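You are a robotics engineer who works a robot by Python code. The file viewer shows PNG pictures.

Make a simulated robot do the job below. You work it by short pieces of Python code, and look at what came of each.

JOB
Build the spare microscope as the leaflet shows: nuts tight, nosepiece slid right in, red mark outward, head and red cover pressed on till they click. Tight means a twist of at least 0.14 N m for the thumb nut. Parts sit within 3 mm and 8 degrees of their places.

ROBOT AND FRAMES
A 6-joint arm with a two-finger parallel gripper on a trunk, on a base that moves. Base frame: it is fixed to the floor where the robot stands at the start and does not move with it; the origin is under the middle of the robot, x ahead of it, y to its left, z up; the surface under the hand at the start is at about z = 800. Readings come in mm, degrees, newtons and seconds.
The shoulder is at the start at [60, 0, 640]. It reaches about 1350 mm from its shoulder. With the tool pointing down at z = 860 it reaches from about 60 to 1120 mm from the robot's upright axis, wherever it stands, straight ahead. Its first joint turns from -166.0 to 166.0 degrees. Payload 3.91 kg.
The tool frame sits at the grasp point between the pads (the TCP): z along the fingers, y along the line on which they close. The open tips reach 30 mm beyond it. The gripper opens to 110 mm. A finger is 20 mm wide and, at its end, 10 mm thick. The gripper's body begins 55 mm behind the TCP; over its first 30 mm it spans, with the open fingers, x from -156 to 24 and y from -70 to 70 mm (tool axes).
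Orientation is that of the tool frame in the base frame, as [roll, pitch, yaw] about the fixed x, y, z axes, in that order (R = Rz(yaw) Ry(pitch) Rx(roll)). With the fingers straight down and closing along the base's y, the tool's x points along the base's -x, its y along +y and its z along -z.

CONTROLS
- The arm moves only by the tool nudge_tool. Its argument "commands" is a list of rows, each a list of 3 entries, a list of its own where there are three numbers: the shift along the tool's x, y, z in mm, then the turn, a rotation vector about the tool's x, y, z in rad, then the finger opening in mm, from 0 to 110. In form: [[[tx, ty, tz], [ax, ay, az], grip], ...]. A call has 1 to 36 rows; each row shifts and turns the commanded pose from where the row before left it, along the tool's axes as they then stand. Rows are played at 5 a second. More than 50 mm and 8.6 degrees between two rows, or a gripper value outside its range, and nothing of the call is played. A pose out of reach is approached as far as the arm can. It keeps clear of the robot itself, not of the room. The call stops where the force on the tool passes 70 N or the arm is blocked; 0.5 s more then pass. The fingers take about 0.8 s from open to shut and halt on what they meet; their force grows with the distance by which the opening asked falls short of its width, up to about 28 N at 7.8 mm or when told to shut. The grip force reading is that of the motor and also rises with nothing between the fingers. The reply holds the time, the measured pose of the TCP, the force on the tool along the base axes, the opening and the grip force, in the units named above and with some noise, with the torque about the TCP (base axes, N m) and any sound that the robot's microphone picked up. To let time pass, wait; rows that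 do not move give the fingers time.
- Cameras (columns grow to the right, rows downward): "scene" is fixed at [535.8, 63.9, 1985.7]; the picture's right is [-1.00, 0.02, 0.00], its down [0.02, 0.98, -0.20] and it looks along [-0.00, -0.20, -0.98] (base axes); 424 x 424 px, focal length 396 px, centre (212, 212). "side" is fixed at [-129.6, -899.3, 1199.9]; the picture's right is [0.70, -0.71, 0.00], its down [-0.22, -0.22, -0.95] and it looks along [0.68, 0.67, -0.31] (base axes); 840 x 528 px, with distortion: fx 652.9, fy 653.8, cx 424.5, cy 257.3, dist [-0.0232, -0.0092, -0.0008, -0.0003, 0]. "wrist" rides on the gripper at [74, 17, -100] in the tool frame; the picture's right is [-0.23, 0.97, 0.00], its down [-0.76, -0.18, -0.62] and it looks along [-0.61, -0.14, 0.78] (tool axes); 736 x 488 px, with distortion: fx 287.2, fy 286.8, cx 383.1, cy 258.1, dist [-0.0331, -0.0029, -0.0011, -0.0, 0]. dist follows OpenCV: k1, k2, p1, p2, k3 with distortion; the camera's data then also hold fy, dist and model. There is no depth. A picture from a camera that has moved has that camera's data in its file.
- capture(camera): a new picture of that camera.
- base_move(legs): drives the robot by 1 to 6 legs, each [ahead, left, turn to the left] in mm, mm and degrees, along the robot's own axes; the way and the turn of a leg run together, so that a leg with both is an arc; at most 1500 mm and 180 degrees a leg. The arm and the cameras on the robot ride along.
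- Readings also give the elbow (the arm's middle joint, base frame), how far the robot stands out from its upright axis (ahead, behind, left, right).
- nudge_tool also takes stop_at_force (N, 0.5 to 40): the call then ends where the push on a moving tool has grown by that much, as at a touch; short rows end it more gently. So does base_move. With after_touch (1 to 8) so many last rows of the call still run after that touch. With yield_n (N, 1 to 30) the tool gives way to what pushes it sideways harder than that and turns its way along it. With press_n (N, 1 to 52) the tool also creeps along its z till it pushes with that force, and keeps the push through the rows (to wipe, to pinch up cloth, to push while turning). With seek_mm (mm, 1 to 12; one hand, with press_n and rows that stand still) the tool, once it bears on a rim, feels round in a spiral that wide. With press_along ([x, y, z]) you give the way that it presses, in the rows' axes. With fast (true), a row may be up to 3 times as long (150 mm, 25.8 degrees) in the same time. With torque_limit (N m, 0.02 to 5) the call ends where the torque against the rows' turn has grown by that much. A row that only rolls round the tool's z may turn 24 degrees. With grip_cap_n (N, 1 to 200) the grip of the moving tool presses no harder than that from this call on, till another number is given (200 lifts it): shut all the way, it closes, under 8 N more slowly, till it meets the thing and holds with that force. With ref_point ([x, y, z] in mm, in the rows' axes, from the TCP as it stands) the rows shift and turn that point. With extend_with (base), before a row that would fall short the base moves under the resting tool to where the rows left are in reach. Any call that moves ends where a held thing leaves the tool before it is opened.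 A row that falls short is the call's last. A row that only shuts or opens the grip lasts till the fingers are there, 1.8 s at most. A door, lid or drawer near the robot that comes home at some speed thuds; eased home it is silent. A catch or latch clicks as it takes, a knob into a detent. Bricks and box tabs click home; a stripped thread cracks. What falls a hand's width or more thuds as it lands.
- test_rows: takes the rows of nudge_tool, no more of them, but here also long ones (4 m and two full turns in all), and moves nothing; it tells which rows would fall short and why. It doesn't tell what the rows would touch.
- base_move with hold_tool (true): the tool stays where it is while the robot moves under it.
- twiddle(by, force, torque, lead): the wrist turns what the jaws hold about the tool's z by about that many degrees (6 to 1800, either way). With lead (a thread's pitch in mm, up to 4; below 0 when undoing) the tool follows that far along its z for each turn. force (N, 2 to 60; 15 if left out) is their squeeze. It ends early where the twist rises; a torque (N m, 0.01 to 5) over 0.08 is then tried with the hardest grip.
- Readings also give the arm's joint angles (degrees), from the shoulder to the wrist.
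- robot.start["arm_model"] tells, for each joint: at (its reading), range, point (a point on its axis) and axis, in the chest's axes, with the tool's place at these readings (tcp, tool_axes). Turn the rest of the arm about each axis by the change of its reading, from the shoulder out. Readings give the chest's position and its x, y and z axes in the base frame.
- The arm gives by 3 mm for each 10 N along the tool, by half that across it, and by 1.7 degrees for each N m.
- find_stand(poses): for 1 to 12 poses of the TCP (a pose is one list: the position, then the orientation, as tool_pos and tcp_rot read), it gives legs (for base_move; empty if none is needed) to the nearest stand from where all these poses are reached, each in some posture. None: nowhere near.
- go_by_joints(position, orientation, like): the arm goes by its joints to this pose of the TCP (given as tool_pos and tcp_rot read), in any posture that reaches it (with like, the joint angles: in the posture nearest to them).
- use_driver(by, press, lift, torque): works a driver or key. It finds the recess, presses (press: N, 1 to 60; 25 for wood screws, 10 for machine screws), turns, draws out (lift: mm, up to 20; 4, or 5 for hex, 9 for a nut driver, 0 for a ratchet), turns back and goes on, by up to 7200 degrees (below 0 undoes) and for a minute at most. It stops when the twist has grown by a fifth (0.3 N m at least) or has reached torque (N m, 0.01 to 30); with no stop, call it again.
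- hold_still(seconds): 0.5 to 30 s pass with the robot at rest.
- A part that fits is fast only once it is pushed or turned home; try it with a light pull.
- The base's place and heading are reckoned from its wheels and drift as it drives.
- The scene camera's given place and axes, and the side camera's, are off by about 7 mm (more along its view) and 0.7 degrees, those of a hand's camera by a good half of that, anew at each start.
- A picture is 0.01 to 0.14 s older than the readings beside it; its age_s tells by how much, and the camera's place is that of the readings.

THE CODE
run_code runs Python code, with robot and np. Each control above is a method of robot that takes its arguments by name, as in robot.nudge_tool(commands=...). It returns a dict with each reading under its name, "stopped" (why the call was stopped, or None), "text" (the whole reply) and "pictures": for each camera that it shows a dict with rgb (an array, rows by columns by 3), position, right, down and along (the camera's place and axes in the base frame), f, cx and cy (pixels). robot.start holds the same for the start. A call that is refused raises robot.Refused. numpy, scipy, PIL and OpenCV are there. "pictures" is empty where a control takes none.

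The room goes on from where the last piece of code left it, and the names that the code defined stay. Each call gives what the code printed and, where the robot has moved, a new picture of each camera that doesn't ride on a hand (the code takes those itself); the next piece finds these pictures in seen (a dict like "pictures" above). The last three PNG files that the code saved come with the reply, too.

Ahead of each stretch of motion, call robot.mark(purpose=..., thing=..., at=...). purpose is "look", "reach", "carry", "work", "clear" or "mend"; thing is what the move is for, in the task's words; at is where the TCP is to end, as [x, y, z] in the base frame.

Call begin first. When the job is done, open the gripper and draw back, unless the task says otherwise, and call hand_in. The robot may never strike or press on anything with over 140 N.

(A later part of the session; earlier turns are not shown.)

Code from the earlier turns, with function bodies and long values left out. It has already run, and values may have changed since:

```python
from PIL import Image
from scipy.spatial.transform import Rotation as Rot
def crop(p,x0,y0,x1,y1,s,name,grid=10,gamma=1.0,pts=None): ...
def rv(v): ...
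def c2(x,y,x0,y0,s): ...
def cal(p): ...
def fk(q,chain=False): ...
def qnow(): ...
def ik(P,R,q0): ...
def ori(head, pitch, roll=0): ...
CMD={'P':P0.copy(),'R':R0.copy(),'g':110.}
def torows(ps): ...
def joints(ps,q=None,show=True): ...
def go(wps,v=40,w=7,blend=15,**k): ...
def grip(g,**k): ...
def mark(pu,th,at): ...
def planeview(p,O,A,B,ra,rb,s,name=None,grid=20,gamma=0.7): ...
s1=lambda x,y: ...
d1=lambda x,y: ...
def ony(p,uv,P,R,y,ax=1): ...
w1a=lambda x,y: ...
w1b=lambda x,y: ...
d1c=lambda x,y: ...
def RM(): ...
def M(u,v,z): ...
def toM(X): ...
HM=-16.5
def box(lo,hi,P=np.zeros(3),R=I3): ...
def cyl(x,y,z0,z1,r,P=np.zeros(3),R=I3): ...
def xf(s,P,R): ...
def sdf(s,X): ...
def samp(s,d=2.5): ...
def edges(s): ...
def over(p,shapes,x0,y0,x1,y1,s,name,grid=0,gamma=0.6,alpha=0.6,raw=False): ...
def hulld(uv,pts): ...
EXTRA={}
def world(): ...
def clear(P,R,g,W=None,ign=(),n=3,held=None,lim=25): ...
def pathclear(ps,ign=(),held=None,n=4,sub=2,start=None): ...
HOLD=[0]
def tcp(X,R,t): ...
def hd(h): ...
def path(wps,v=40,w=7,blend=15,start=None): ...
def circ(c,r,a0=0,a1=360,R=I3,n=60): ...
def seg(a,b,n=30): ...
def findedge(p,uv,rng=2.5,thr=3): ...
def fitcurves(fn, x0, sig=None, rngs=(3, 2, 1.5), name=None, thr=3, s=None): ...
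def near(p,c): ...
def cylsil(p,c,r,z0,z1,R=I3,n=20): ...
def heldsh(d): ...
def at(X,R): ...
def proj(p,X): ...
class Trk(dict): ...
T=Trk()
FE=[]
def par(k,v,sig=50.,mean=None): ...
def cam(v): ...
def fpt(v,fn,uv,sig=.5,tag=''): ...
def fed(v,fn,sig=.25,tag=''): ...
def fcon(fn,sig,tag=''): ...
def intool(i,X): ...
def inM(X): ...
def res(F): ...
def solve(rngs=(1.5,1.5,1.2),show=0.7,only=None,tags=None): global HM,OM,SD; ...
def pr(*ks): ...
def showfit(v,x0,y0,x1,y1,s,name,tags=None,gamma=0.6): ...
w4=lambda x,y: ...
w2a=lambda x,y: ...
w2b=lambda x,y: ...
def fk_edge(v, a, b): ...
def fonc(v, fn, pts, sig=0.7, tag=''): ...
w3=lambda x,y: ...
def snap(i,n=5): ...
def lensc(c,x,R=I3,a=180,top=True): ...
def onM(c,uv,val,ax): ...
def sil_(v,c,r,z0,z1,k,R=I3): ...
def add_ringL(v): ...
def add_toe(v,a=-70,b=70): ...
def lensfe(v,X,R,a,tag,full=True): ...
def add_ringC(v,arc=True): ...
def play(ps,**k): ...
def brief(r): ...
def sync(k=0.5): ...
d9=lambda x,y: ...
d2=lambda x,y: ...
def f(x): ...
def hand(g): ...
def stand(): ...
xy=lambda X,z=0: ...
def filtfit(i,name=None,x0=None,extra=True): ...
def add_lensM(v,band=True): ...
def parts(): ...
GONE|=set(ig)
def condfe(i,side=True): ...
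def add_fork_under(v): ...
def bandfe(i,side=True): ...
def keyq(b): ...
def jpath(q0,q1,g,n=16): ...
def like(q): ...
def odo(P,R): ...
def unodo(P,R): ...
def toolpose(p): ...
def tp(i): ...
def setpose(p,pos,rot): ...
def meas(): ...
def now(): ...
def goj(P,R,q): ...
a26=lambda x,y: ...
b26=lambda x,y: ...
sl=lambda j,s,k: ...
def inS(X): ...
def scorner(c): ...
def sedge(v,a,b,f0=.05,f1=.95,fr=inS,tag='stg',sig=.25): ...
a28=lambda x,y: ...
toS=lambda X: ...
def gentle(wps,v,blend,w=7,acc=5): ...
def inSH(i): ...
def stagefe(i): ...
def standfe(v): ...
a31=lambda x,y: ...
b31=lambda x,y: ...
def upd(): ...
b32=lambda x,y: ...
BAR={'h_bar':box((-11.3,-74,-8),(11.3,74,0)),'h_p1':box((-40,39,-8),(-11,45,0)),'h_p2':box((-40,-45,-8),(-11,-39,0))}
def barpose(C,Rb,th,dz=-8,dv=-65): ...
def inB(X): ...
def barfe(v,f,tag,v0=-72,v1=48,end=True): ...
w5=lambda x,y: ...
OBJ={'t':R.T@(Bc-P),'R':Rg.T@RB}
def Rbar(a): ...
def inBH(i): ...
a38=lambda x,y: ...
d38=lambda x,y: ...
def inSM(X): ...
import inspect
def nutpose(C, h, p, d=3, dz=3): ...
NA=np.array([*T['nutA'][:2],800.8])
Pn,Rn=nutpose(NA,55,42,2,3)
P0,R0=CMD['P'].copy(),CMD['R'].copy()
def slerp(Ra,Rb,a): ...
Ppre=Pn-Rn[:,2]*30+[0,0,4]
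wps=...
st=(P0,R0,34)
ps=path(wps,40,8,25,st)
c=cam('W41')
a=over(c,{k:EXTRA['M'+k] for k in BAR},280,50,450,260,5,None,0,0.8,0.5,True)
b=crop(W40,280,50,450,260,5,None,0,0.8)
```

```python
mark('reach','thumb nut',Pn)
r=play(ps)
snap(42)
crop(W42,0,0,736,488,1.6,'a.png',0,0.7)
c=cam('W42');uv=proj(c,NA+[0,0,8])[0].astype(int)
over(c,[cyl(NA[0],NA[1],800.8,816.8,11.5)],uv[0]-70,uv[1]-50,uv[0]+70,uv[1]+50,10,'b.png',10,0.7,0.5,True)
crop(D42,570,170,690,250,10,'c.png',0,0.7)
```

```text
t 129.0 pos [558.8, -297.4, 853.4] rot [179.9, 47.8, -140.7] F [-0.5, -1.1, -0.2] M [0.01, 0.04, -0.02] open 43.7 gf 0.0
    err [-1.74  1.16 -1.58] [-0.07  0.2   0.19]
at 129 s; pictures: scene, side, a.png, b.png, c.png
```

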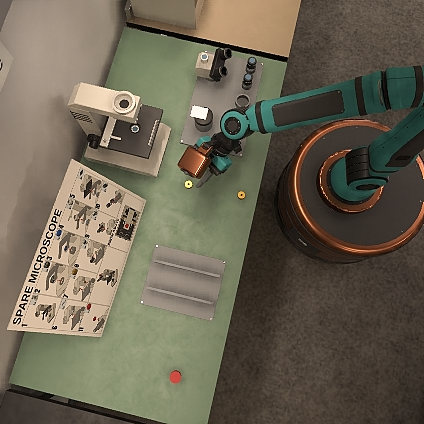

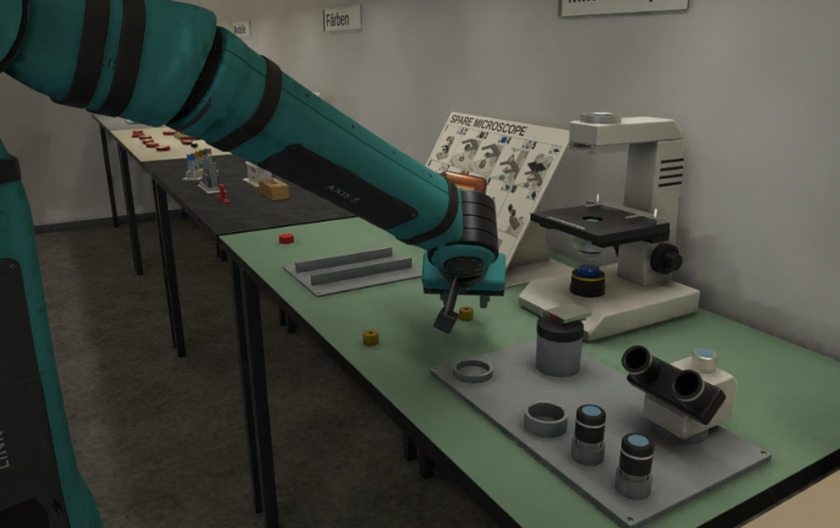

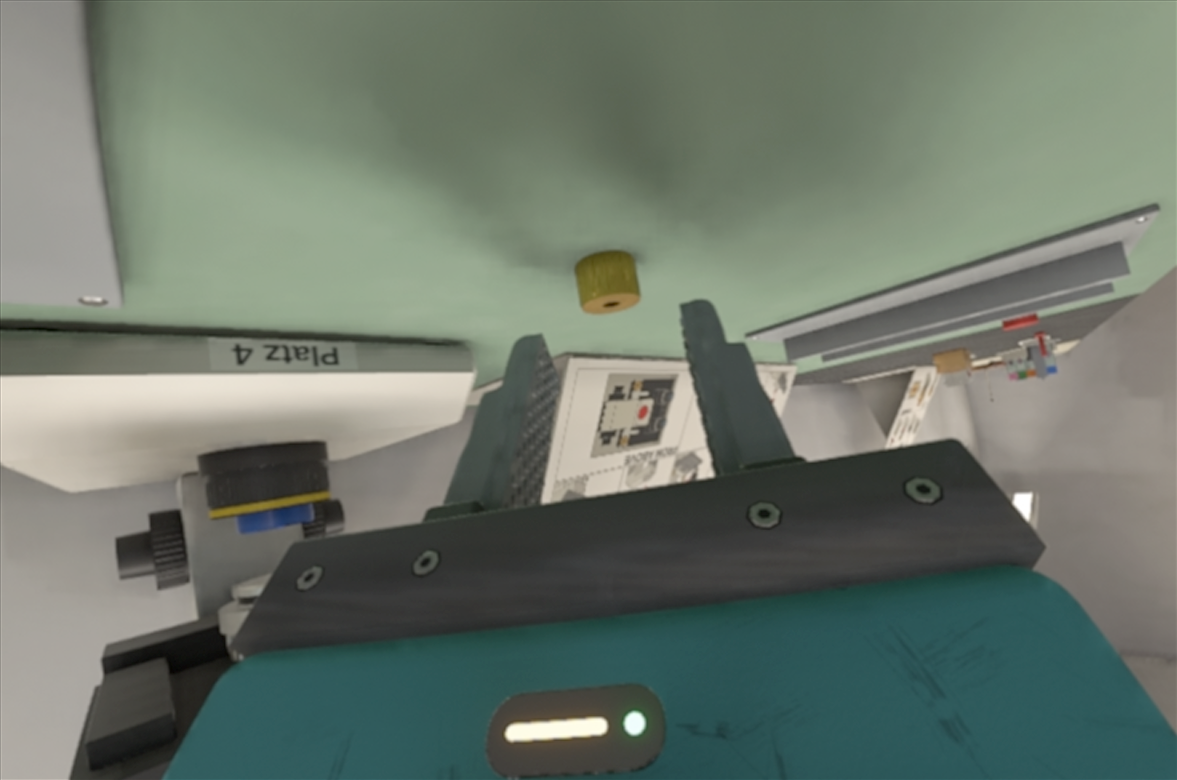

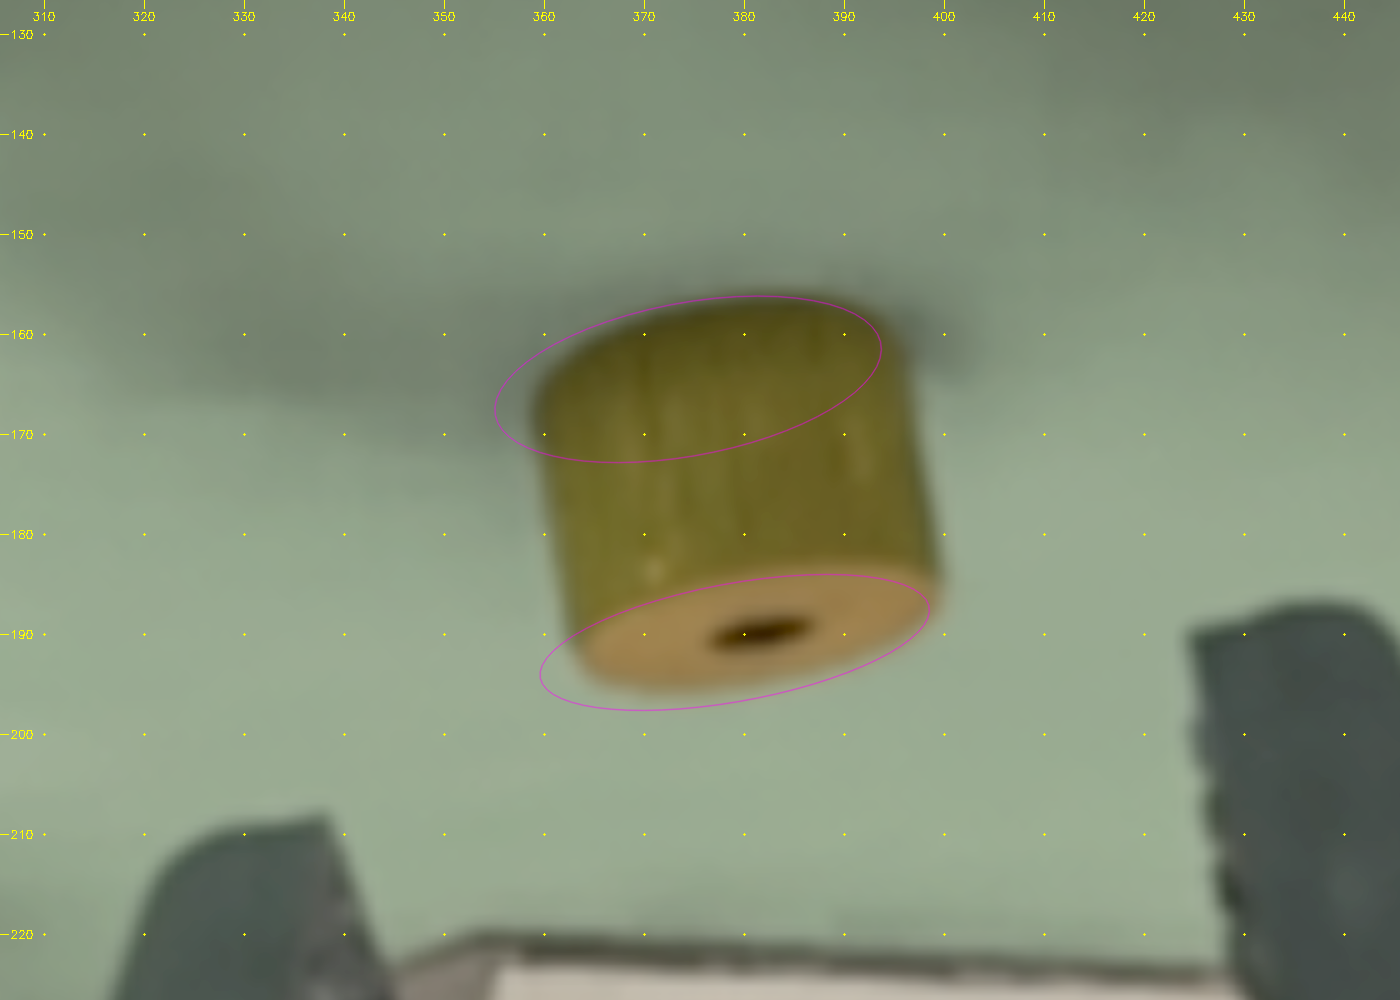

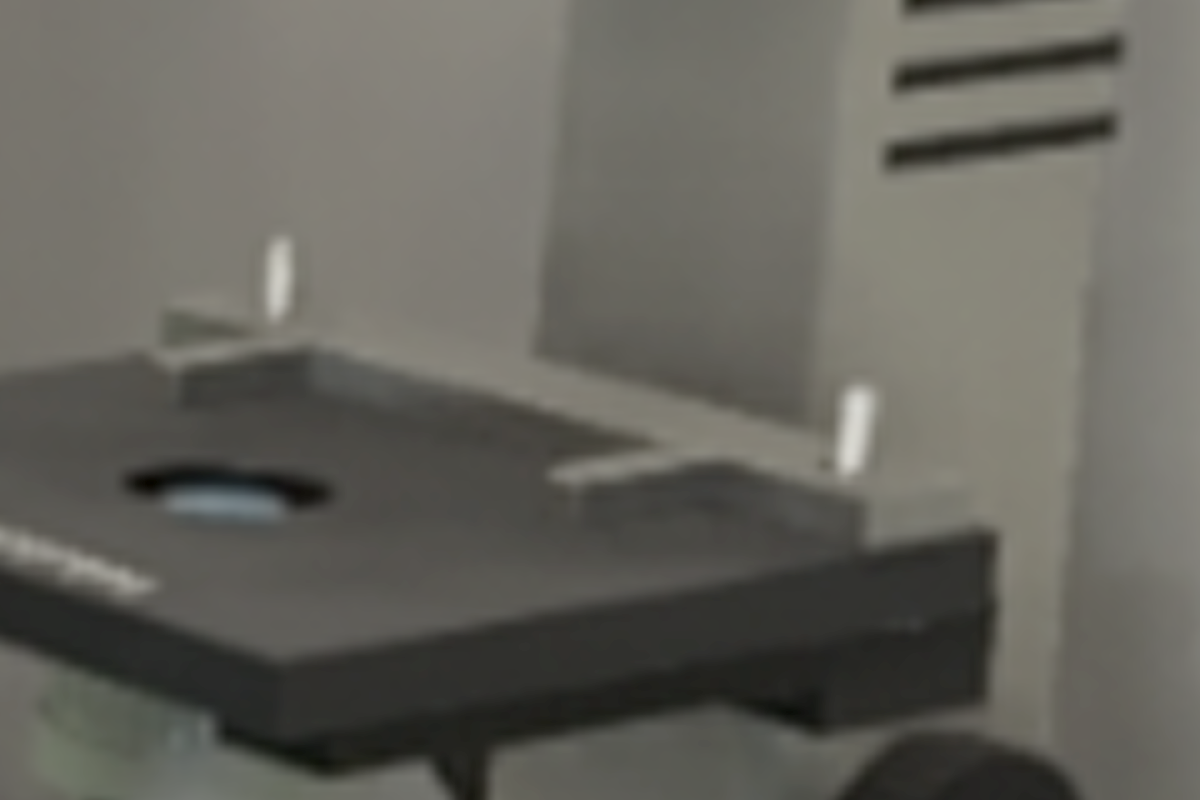

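```python
par('ndim',[11,15.5,3.0],1.0)
def nutfe(v,key,tag,full=True):
    C=lambda dz=0:T[key]-[0,0,dz]
    a=near(cam(v),T[key])
    fed(v,lambda:circ(C(),T['ndim'][0],a+100,a+260),tag=tag)
    if full:
        fed(v,lambda:circ(C(),T['ndim'][0],a-70,a+70),tag=tag)
    fed(v,lambda:circ(C(T['ndim'][1]),T['ndim'][0],a-70,a+70),tag=tag)
    for k in (0,1): fed(v,lambda k=k:sil_(v,C(),T['ndim'][0],-T['ndim'][1]+1.5,-1.5,k),tag=tag)
fpt('W42',lambda:T['nutA'][None],(381.6,190.0),0.3,'nutA')
solve(only=['e42'],tags='nutA');pr('e42')
nutfe('W42','nutA','nutA');nutfe('D42','nutA','nutA',False);nutfe('D42','nutB','nutB',False)
fcon(lambda:np.array([T['nutA'][2]-T['ndim'][1]-800.8]),0.3,'nutA')
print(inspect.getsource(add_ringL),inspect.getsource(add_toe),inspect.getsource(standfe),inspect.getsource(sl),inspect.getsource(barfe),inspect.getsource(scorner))
solve(only=['e42','nutA','ndim','nutB'],tags='nut');pr('e42','nutA','ndim','nutB')
showfit('W42',340,140,420,210,14,'a.png')
```

```text
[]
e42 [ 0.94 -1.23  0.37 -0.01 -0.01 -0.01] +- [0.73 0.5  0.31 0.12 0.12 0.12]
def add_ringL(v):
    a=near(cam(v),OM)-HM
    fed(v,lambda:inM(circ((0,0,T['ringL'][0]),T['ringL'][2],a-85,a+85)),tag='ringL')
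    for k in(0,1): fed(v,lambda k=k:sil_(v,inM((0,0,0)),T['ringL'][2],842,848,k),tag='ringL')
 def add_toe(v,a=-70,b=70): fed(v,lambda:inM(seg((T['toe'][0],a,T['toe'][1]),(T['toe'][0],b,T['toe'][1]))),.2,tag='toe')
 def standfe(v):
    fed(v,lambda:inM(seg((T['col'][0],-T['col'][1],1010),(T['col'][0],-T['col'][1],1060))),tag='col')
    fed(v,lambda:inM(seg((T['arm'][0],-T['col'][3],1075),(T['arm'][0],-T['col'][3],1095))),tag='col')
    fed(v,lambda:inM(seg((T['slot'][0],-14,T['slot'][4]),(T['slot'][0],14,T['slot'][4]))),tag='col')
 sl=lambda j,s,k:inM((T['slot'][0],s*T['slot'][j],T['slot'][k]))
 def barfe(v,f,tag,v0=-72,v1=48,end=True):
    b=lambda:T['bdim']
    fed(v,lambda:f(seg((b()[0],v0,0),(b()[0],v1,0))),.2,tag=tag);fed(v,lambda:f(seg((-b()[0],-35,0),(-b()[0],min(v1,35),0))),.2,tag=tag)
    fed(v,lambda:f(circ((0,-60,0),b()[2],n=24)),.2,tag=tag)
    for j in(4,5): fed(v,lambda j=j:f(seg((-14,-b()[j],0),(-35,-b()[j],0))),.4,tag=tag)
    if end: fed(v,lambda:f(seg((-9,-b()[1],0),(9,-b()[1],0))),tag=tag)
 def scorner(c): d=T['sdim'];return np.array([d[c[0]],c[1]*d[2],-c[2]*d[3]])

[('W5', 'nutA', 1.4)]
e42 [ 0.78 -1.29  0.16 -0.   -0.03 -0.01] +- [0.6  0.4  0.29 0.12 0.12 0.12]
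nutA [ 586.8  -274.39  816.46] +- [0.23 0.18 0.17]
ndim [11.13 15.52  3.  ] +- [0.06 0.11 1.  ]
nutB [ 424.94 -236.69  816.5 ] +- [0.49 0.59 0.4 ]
at 129 s; pictures: a.png
```

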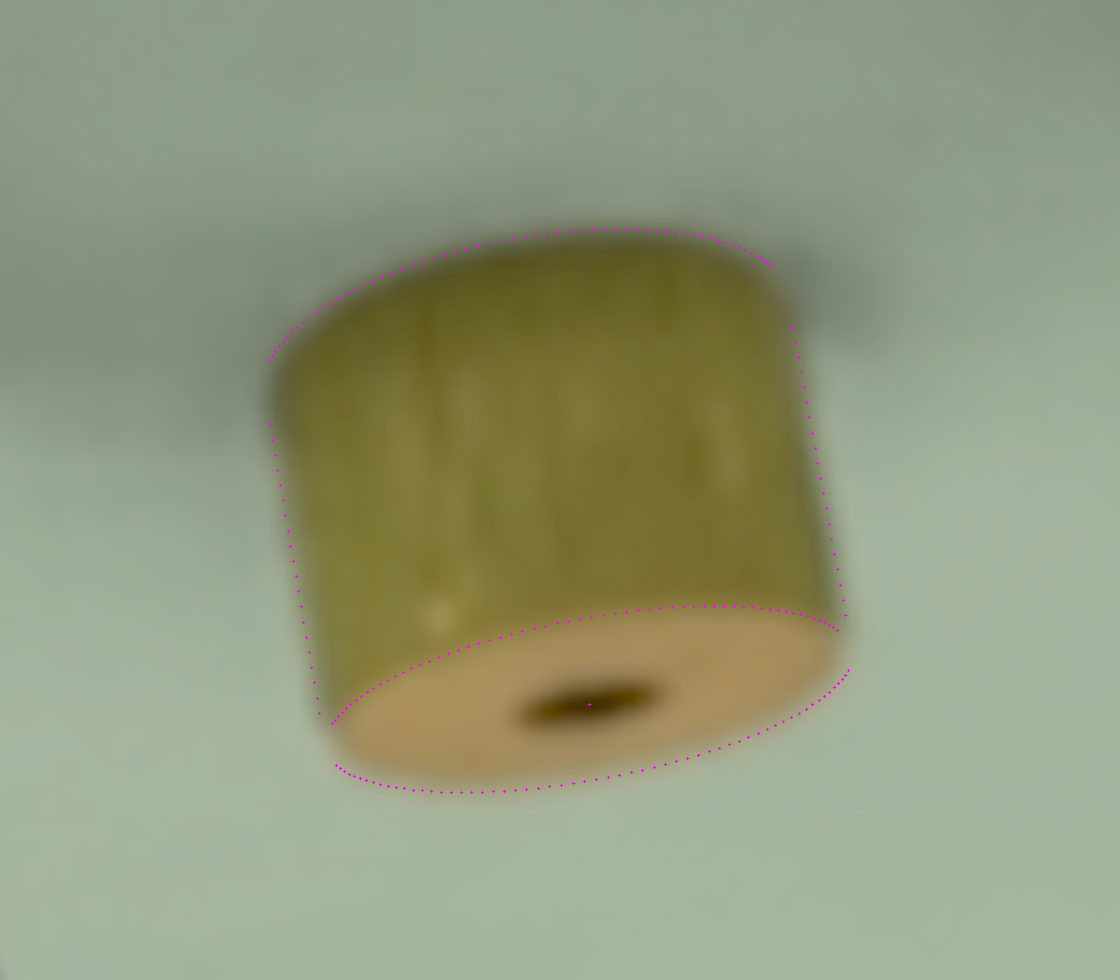

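```python
CMD['P'],CMD['R']=tp(42)
NA=np.array([*T['nutA'][:2],800.9])
Pn,Rn=nutpose(NA,55,42,3.5,2.5)
r=play(gentle([(Pn,Rn,40)],14,10),stop_at_force=6)
snap(43,3)
print(tp(43)[0]-Pn)
over(cam('W43'),[cyl(NA[0],NA[1],800.9,816.4,11)],300,150,470,280,8,'a.png',10,0.7,0.5,True)
```

```text
t 131.0 pos [578.4, -281.9, 830.5] rot [-179.7, 48.1, -140.7] F [-0.3, -0.8, -0.5] M [-0.01, 0.0, 0.03] open 39.6 gf 0.1
    err [-0.53  1.53 -0.01] [-0.09 -0.2  -0.11]
[-0.47  1.75  0.35]
at 131 s; pictures: scene, side, a.png
```

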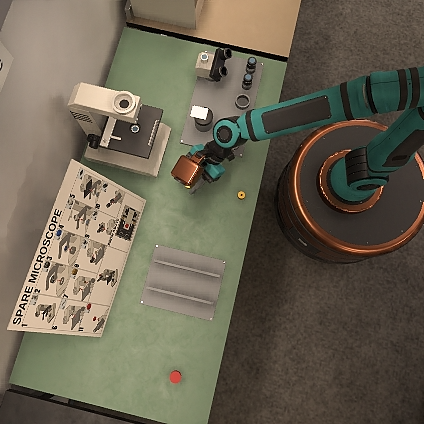

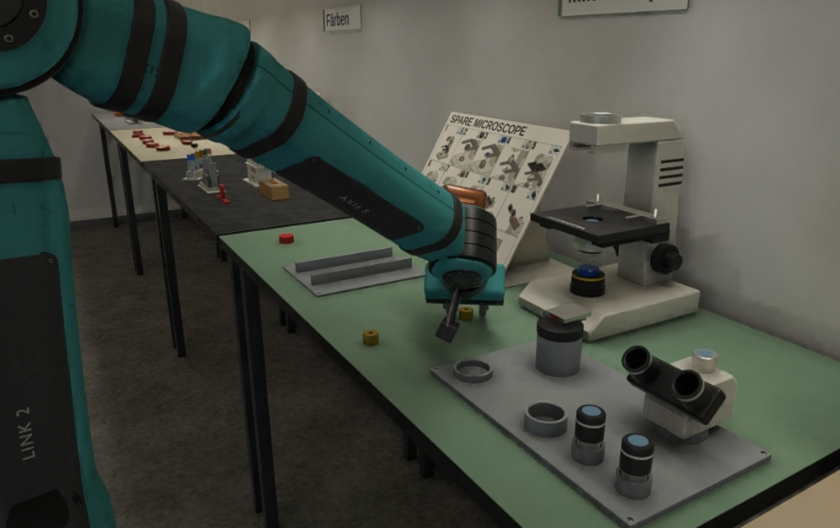

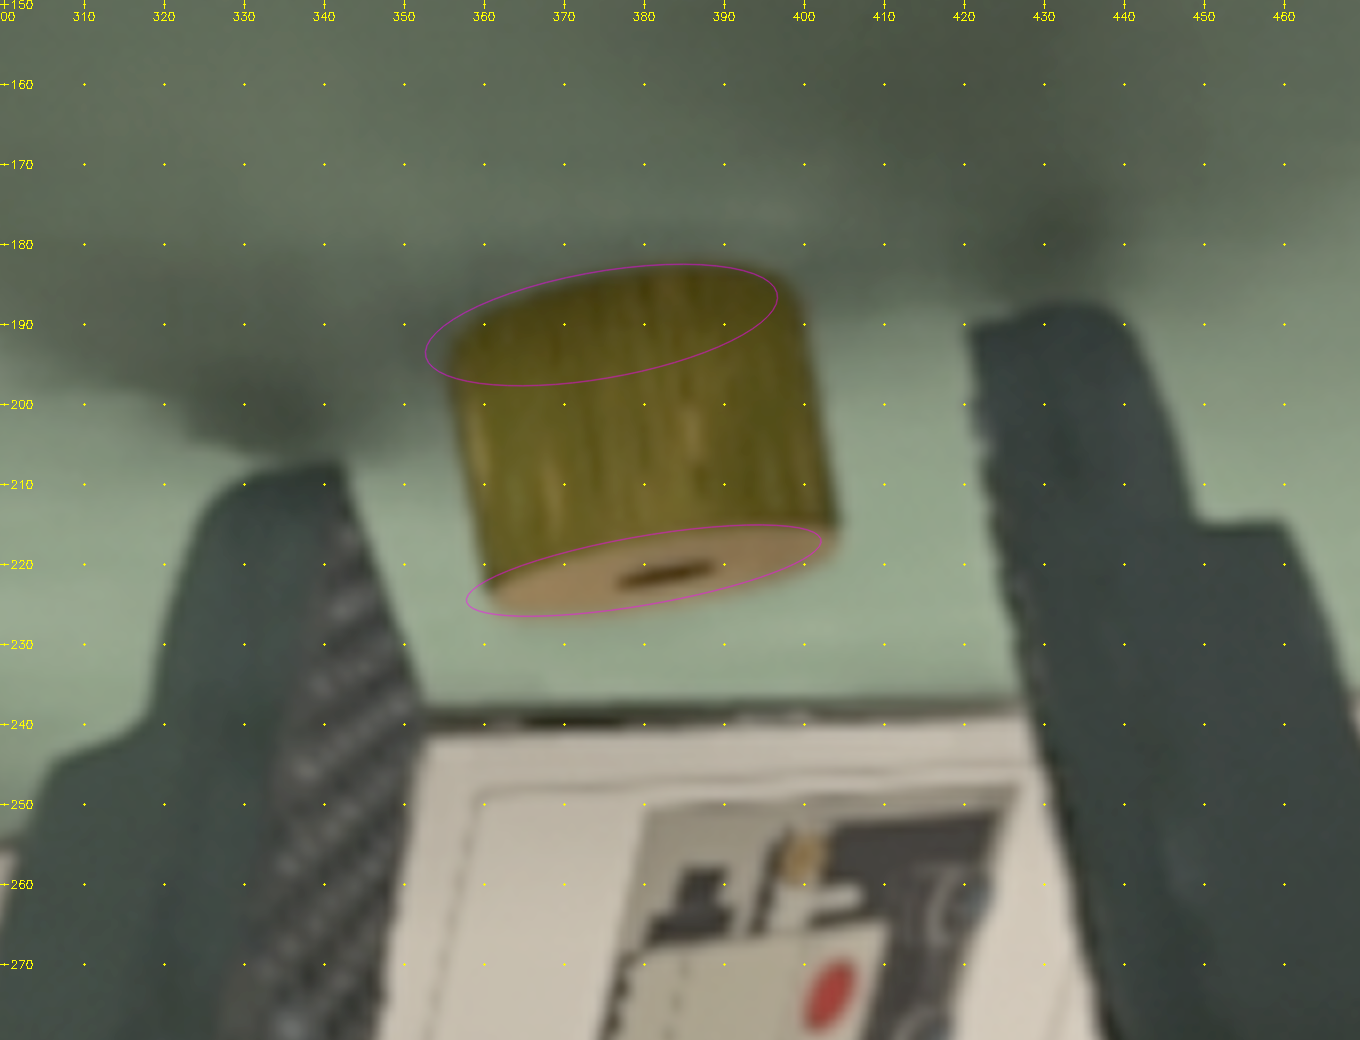

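```python
fpt('W43',lambda:T['nutA'][None],(382.7,221.3),0.3,'nutA');solve(only=['e43'],tags='nutA');nutfe('W43','nutA','nutA')
solve(only=['e42','e43','nutA','ndim'],tags='nut');pr('e43','nutA','ndim')
P,R=tp(43);print('off',P-Pn,'nut top in tool',R.T@(T['nutA']-P))
r=grip(0,grip_cap_n=18)
snap(44,4)
Image.fromarray(np.hstack([crop(W43,320,160,440,260,7,None,10,0.7),crop(W44,320,160,440,260,7,None,10,0.7)])).save('a.png')
```

```text
[('W5', 'nutA', 1.5)]
[('W5', 'nutA', 1.5)]
e43 [ 0.94 -0.81 -0.34  0.01 -0.01 -0.  ] +- [0.5  0.33 0.2  0.12 0.12 0.12]
nutA [ 586.74 -274.36  816.49] +- [0.23 0.18 0.16]
ndim [11.16 15.54  3.  ] +- [0.05 0.08 1.  ]
off [0.47 0.93 0.01] nut top in tool [ 3.31 -0.34 17.91]
t 132.2 pos [578.6, -281.6, 830.3] rot [-179.6, 48.2, -140.6] F [0.2, 0.0, 0.7] M [-0.01, -0.03, -0.01] open 21.1 gf 15.8
    ['mean force: [-0.18, 0.0, 0.06]']
    err [-0.33  1.83 -0.21] [-0.08 -0.32 -0.09]
at 132 s; pictures: scene, side, a.png
```

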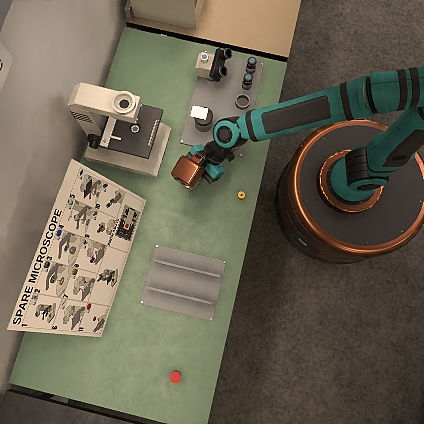

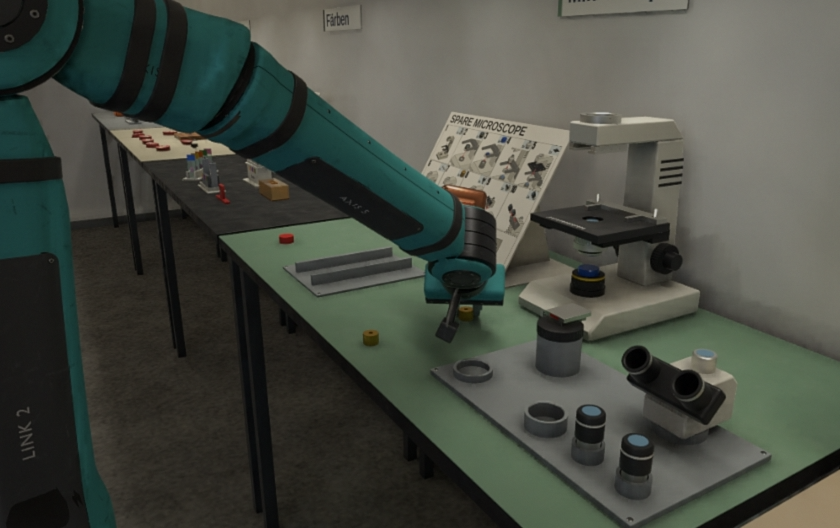

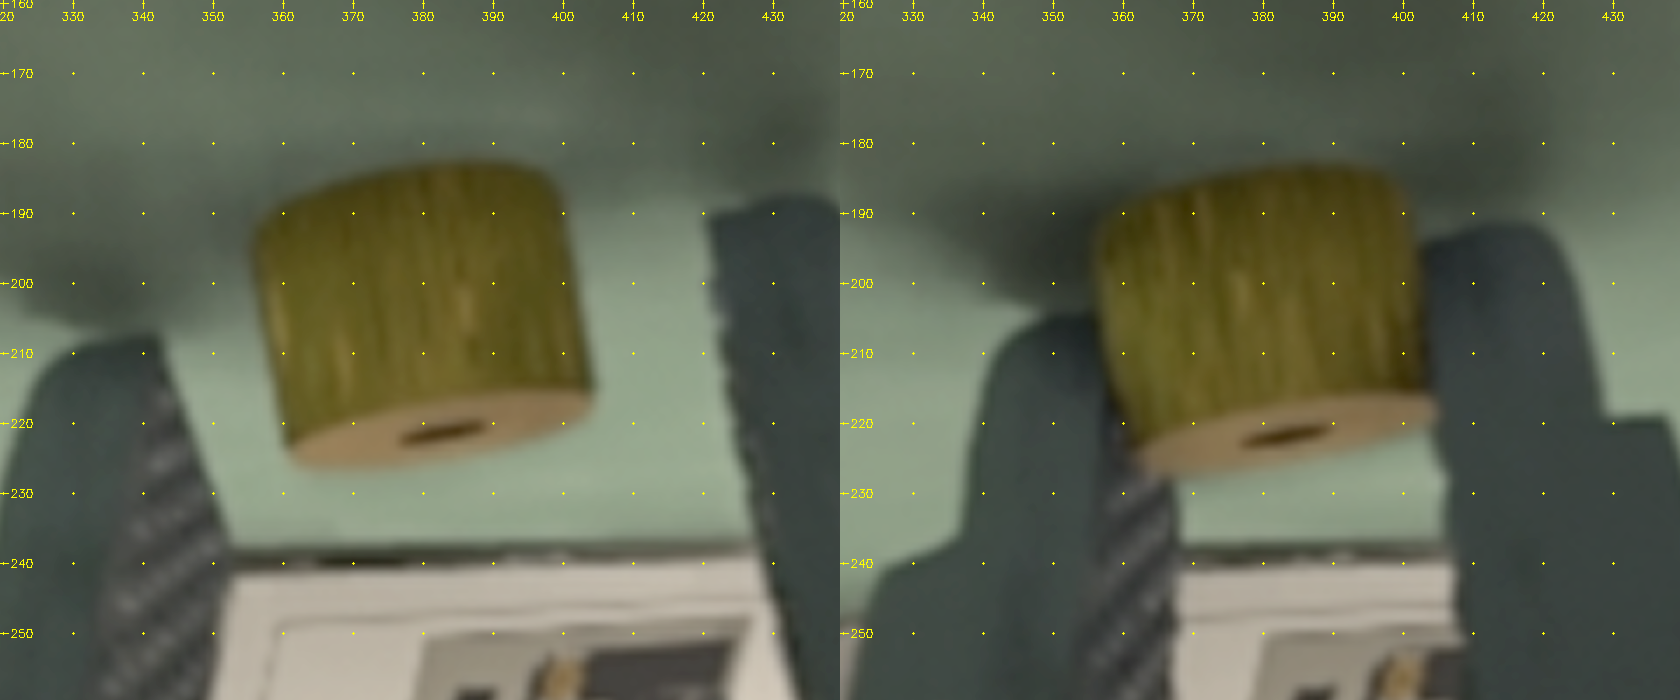

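```python
P,R=tp(43)
OBJ['t']=R.T@(T['nutA']-[0,0,T['ndim'][1]]-P);OBJ['t'][1]=0;OBJ['R']=Rn.T.copy();print(OBJ['t'])
GONE.add('nutA');HOLD[0]=22
NUT={'h_nut':cyl(0,0,0,15.5,11)}
Rh=lambda h,p=42:ori(HM+h,p,0)
C0=CMD['P']+CMD['R']@OBJ['t']
wps=[(at(C0+[0,0,45],Rh(55)),Rh(55),0),(at(M(-140,20,985),Rh(62)),Rh(62),0),(at(M(-50,-85,1003),Rh(82)),Rh(82),0),(at(M(50,-68,994),Rh(100)),Rh(100),0),(at(M(66,-60,983),Rh(102)),Rh(102),0)]
ps=gentle(wps,30,30)
print(pathclear(ps,ign=['table'],held=heldsh(NUT),n=10));joints(ps)
for z in (978,970,964.6):
    for h in (102,60,30,25): print(z,h,clear(at(M(66,-60,z),Rh(h)),Rh(h),32,None,['studR','Mh_bar','stageM','Mh_p2'],4))
```

```text
[14.87  0.   28.3 ]
[(4.5, 'h_nut', 'studR', 19), (10.5, 'tip-', 'column', 19), (10.6, 'tip-', 'studR', 18), (11.7, 'tip+', 'studR', 19), (18.4, 'h_nut', 'Mh_bar', 19), (19.9, 'h_nut', 'Mh_p2', 19)]
n 20 end [  18.   26.   69.   47.   97. -103.] min [   0.   -5.   69.   47.   32. -103.] max [ 20.  26. 126.  63.  97. -76.] step [3. 4. 6. 3. 5. 4.]
978 102 [(8.1, 'tip-', 'column')]
978 60 [(23.5, 'tip-', 'column')]
978 30 [(4.3, 'rail', 'railR'), (5.0, 'rail', 'arm'), (8.1, 'body', 'arm'), (12.8, 'body', 'railR')]
978 25 [(-0.7, 'rail', 'railR'), (0.2, 'rail', 'arm'), (2.0, 'body', 'arm'), (7.0, 'body', 'railR')]
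970 102 [(8.1, 'tip-', 'column'), (20.8, 'clens', 'arm'), (21.5, 'copper', 'arm'), (23.6, 'clens', 'ringH')]
970 60 [(20.4, 'clens', 'arm'), (22.0, 'copper', 'arm'), (22.3, 'copper', 'ringH'), (23.5, 'tip-', 'column')]
970 30 [(6.4, 'rail', 'railR'), (8.1, 'body', 'arm'), (8.9, 'rail', 'arm'), (11.1, 'body', 'railR')]
970 25 [(1.7, 'rail', 'railR'), (2.3, 'body', 'arm'), (3.4, 'rail', 'arm'), (5.0, 'body', 'railR')]
964.6 102 [(8.1, 'tip-', 'column'), (15.5, 'clens', 'arm'), (16.1, 'copper', 'arm'), (21.2, 'clens', 'ringH')]
964.6 60 [(15.0, 'clens', 'arm'), (16.7, 'copper', 'arm'), (17.1, 'copper', 'ringH'), (22.6, 'tip+', 'cross')]
964.6 30 [(9.0, 'rail', 'railR'), (10.2, 'body', 'arm'), (11.1, 'body', 'railR'), (11.5, 'rail', 'arm')]
964.6 25 [(4.0, 'rail', 'railR'), (4.6, 'body', 'arm'), (5.0, 'body', 'railR'), (7.3, 'rail', 'arm')]
at 132 s; pictures: none, as the robot has not moved
```

```python
mark('carry','thumb nut',at(M(66,-60,968),Rh(102)))
r=play(ps)
snap(45)
crop(W45,0,0,736,488,1.6,'a.png',0,0.7)
c=cam('W45')
P,R=tp(45)
over(c,[stand()['studR'],stand()['studL'],EXTRA['Mh_bar'],xf(heldsh(NUT)['h_nut'],P,R)],310,110,460,250,8,'b.png',10,0.7,0.4,True)
crop(D45,600,170,720,250,10,'c.png',10,0.7)
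```

```text
t 137.3 pos [777.5, -485.9, 1012.5] rot [-179.8, 48.1, -94.0] F [0.6, 0.8, 0.1] M [0.02, 0.0, -0.03] open 21.1 gf 16.0
    err [ 0.5   0.71 -0.09] [ 0.09 -0.14 -0.34]
at 137 s; pictures: scene, side, a.png, b.png, c.png
```

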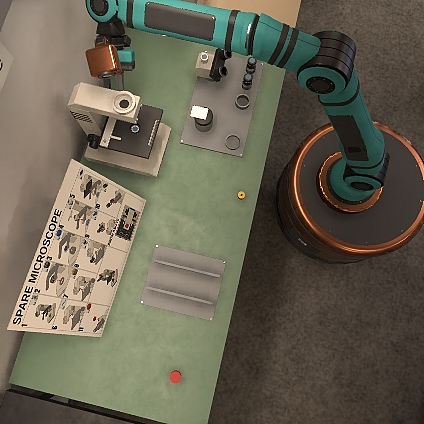

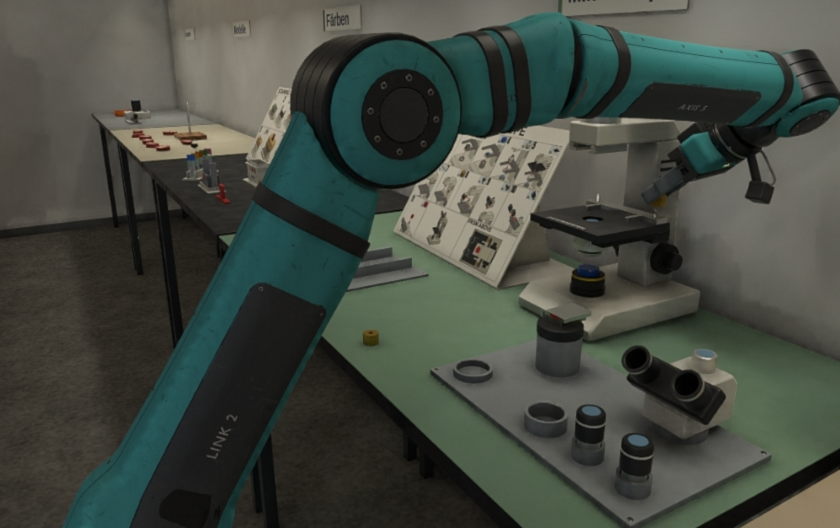

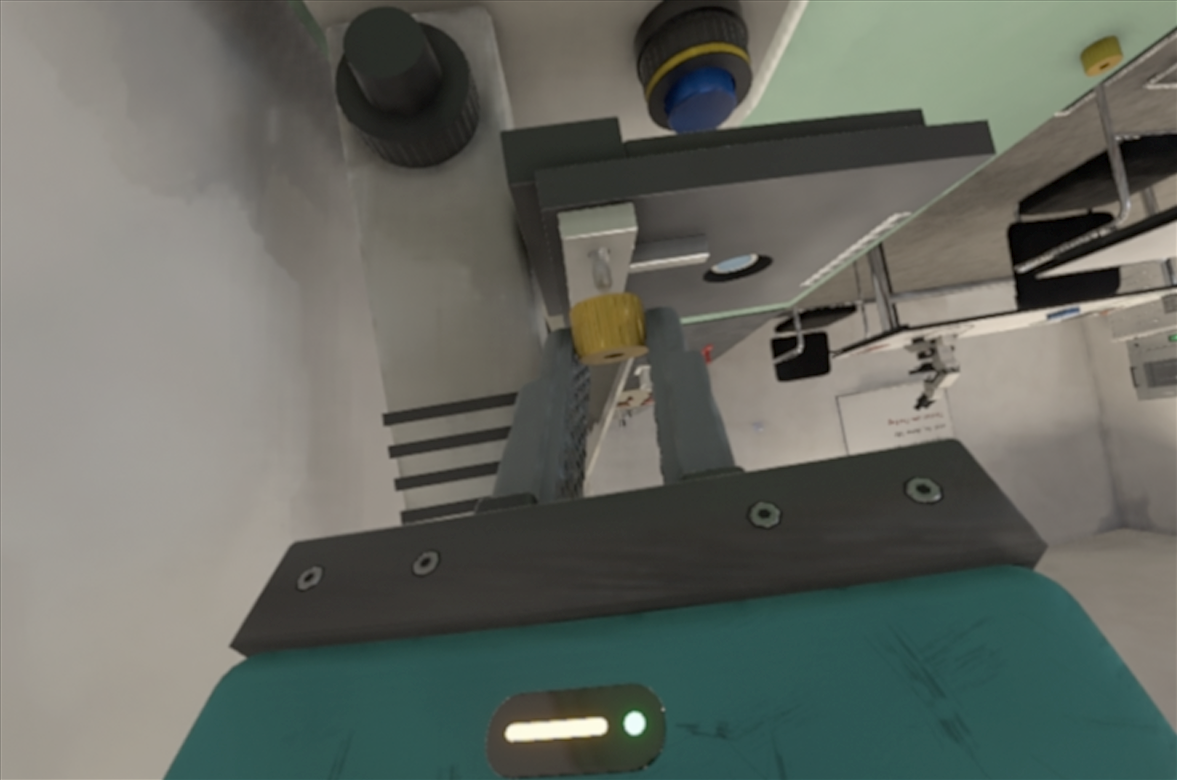

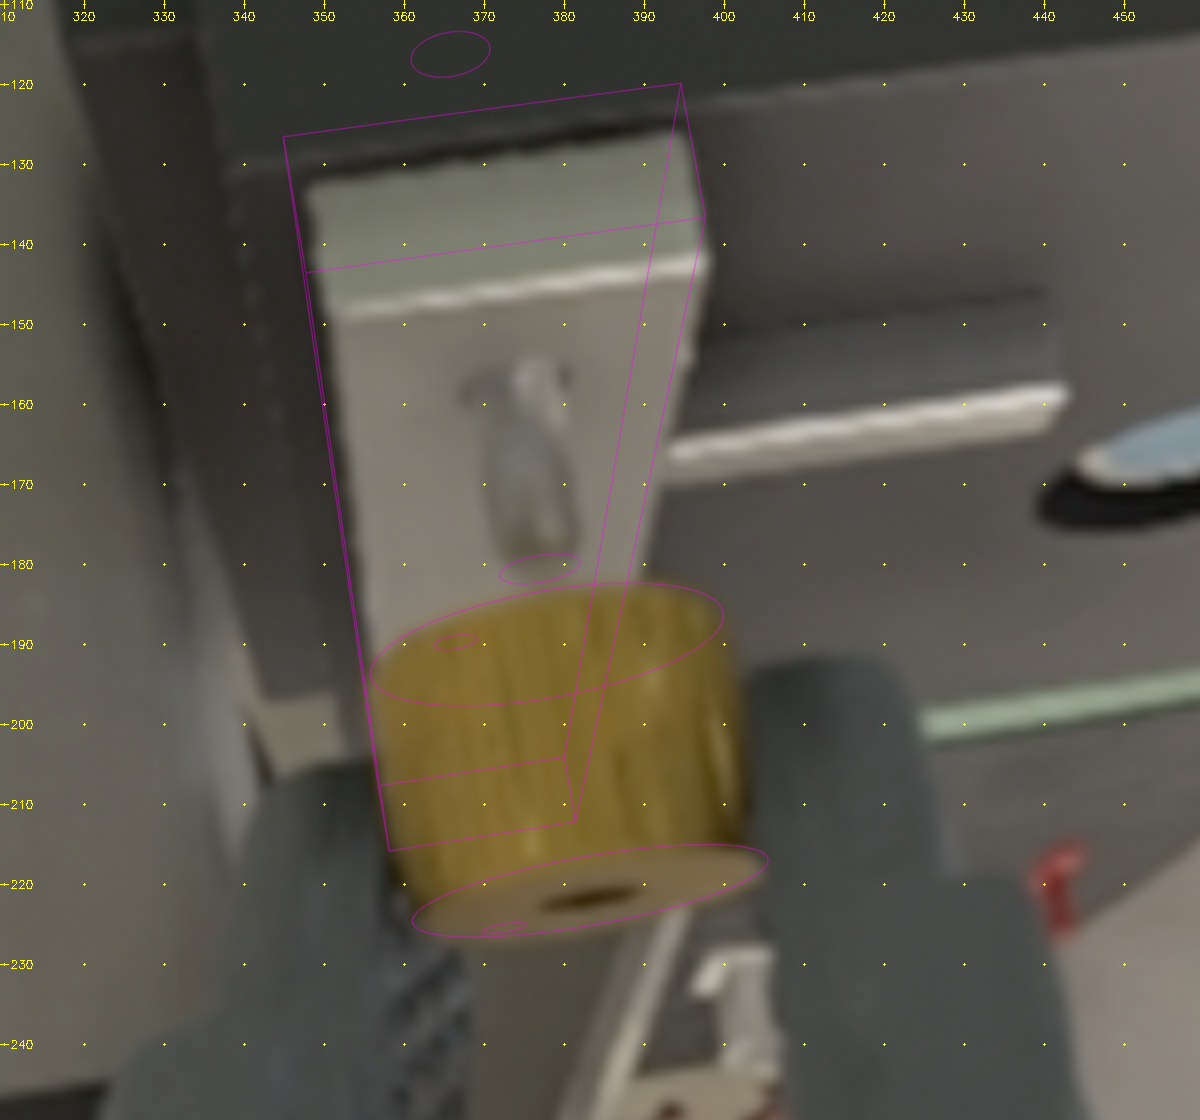

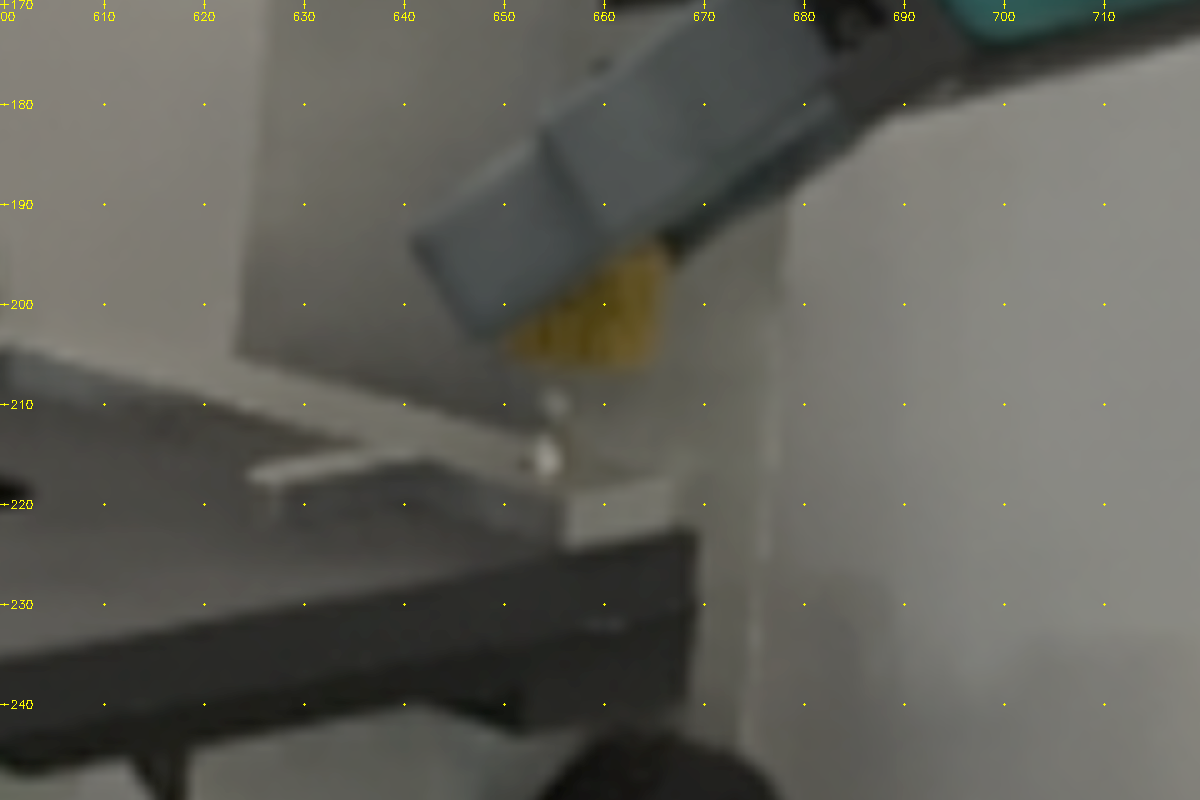

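```python
par('barM',[66,0,964.8],0.7)
inBM=lambda X:inM(np.array(X,float)+T['barM'])
bc=lambda su,sv,lo:inBM([su*T['bdim'][0],sv*T['bdim'][1],-lo*T['bth'][0]])
def bedge(v,a,b,f0=.1,f1=.9,sig=.25): fed(v,lambda:seg(bc(*a)+(bc(*b)-bc(*a))*f0,bc(*a)+(bc(*b)-bc(*a))*f1),sig,tag='barM')
studP=lambda s,z=None:inM((T['stud'][0],s*T['stud'][1],T['stud'][2] if z is None else z))
v='W45'
fpt(v,lambda:bc(1,-1,0)[None],(350.3,148.7),1,'tmp');fpt(v,lambda:bc(-1,-1,0)[None],(398.2,141.6),1,'tmp');fpt(v,lambda:inSM(scorner((1,-1,0)))[None],(337.8,130.8),1,'tmp')
fpt(v,lambda:inSM(scorner((0,-1,0)))[None],c2(995.5,153,0,0,1.6),1,'tmp')
solve(only=['e45'],tags='tmp');pr('e45')
FE[:]=[F for F in FE if F['tag']!='tmp']
sedge(v,(0,-1,0),(1,-1,0),.03,.75,inSM,'stM');sedge(v,(0,-1,0),(0,1,0),.03,.9,inSM,'stM');sedge(v,(0,-1,0),(0,-1,1),.15,.85,inSM,'stM');sedge(v,(0,1,0),(1,1,0),.05,.4,inSM,'stM');sedge(v,(0,-1,1),(1,-1,1),.02,.12,inSM,'stM')
bedge(v,(1,-1,1),(-1,-1,1));bedge(v,(1,-1,1),(1,-1,0));bedge(v,(-1,-1,1),(-1,-1,0));bedge(v,(1,-1,0),(1,1,0),.02,.35);bedge(v,(-1,-1,0),(-1,1,0),.02,.15)
for w in ('W41',):
    bedge(w,(1,-1,0),(1,1,0),.02,.5);bedge(w,(-1,-1,0),(-1,1,0),.3,.5);bedge(w,(1,-1,0),(-1,-1,0))
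    sedge(w,(0,-1,0),(1,-1,0),.03,.6,inSM,'stM');sedge(w,(0,-1,0),(0,1,0),.03,.5,inSM,'stM')
    fpt(w,lambda:studP(-1)[None],c2(1368-850,812,280,50,5),.4,'stud')
    fed(w,lambda:inBM(circ((0,-60,0),T['bdim'][2],0,180,n=24)),.3,tag='barM')
w='D42';bedge(w,(1,-1,1),(-1,-1,1));bedge(w,(-1,-1,1),(-1,-1,0));bedge(w,(-1,-1,0),(-1,1,0),.3,.7)
fed(v,lambda:inM(seg((T['col'][0],-T['col'][1],870),(T['col'][0],-T['col'][1],900))),tag='col')
par('nuth',[*OBJ['t']],[.7,.4,.7])
def innut(i,X): return intool(i,np.array(X,float)@OBJ['R'].T+T['nuth'])
def heldnut(v,i,key='nuth',Ro=None,top=True,sides=(0,1),z1=14):
    Ro=OBJ['R'].copy() if Ro is None else Ro;f=lambda X:intool(i,np.array(X,float)@Ro.T+T[key]);Rw=lambda:tp(i)[1]@Ro
    d=Rw().T@(cam(v)['position']-f((0,0,0)));a=np.degrees(np.arctan2(d[1],d[0]));n=lambda:T['ndim']
    fed(v,lambda:f(circ((0,0,0),n()[0],a-65,a+65)),tag='nuth')
    if top: fed(v,lambda:f(circ((0,0,n()[1]),n()[0],a-70,a+70)),tag='nuth');fed(v,lambda:f(circ((0,0,n()[1]),n()[0],a+110,a+250)),tag='nuth')
    for k in sides: fed(v,lambda k=k:sil_(v,f((0,0,0)),n()[0],1.5,z1,k,Rw()),tag='nuth')
    return f
fN=heldnut('W45',45);heldnut('W44',44)
fpt('W45',lambda:fN((0,0,T['ndim'][1]))[None],(383.1,221.9),.3,'nuth')
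k=int(proj(cam('D45'),sil_('D45',fN((0,0,0)),11,1,14,1))[0,0]>proj(cam('D45'),sil_('D45',fN((0,0,0)),11,1,14,0))[0,0])
solve(only=['e45','e41','barM','nuth'],tags=('stM','barM','nuth','stud'));pr('e45','e41','barM','nuth')
print(toM(fN((0,0,0))),T['stud'])
heldnut('D45',45,top=False,sides=(k,))
solve(only=['e45','e41','barM','nuth','stM','sdim','bdim','bth'],tags=('stM','barM','nuth','stud','stg','bar','sth','bh'));pr('e45','e41','barM','nuth','stM','sdim','bdim','bth')
print(toM(fN((0,0,0))),T['stud'])
showfit('W45',300,60,640,240,5,'a.png')
c=cam('D45');crop(c,630,185,680,230,20,'b.png',0,0.7,np.vstack([proj(c,circ(studP(-1),2.5)),proj(c,fN(circ((0,0,0),11.1)))]))
c=cam('D42');crop(c,630,185,680,230,20,'c.png',0,0.7,np.vstack([proj(c,circ(studP(-1),2.5)),proj(c,circ(studP(-1,965),2.5))]))
```

```text
[('W45', 'tmp', 1.8)]
e45 [ 0.08 -1.86 -0.91 -0.01  0.02  0.02] +- [0.24 0.52 0.33 0.12 0.12 0.12]
[]
e45 [-0.52 -1.2  -1.06  0.15  0.16  0.06] +- [0.14 0.21 0.13 0.08 0.09 0.1 ]
e41 [-0.01 -0.    0.37  0.03  0.01 -0.09] +- [0.16 0.1  0.26 0.11 0.11 0.09]
barM [ 65.21   0.62 964.93] +- [0.14 0.1  0.1 ]
nuth [14.66 -0.15 28.06] +- [0.14 0.05 0.26]
[ 66.22 -60.28 982.45] [ 65.98  59.92 978.13]
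[('W28', 'stg', 1.3)]
e45 [-0.43 -1.41 -1.    0.16  0.12  0.05] +- [0.14 0.18 0.12 0.08 0.09 0.1 ]
e41 [ 0.16 -0.03  0.46  0.01 -0.01 -0.09] +- [0.15 0.11 0.26 0.12 0.11 0.09]
barM [ 65.35   0.67 964.95] +- [0.13 0.12 0.16]
nuth [14.71 -0.15 27.93] +- [0.11 0.05 0.21]
stM [  0.7   -0.44 956.86  -0.15] +- [0.2  0.09 0.08 0.1 ]
sdim [-60.54  80.85  75.02  11.21  15.22] +- [0.18 0.47 0.04 0.08 0.17]
bdim [10.8  73.57  3.71 38.   39.64 45.89] +- [0.02 0.05 0.03 3.   0.07 0.07]
bth [7.67] +- [0.17]
[ 66.4  -60.59 982.57] [ 65.98  59.92 978.13]
at 137 s; pictures: a.png, b.png, c.png
```

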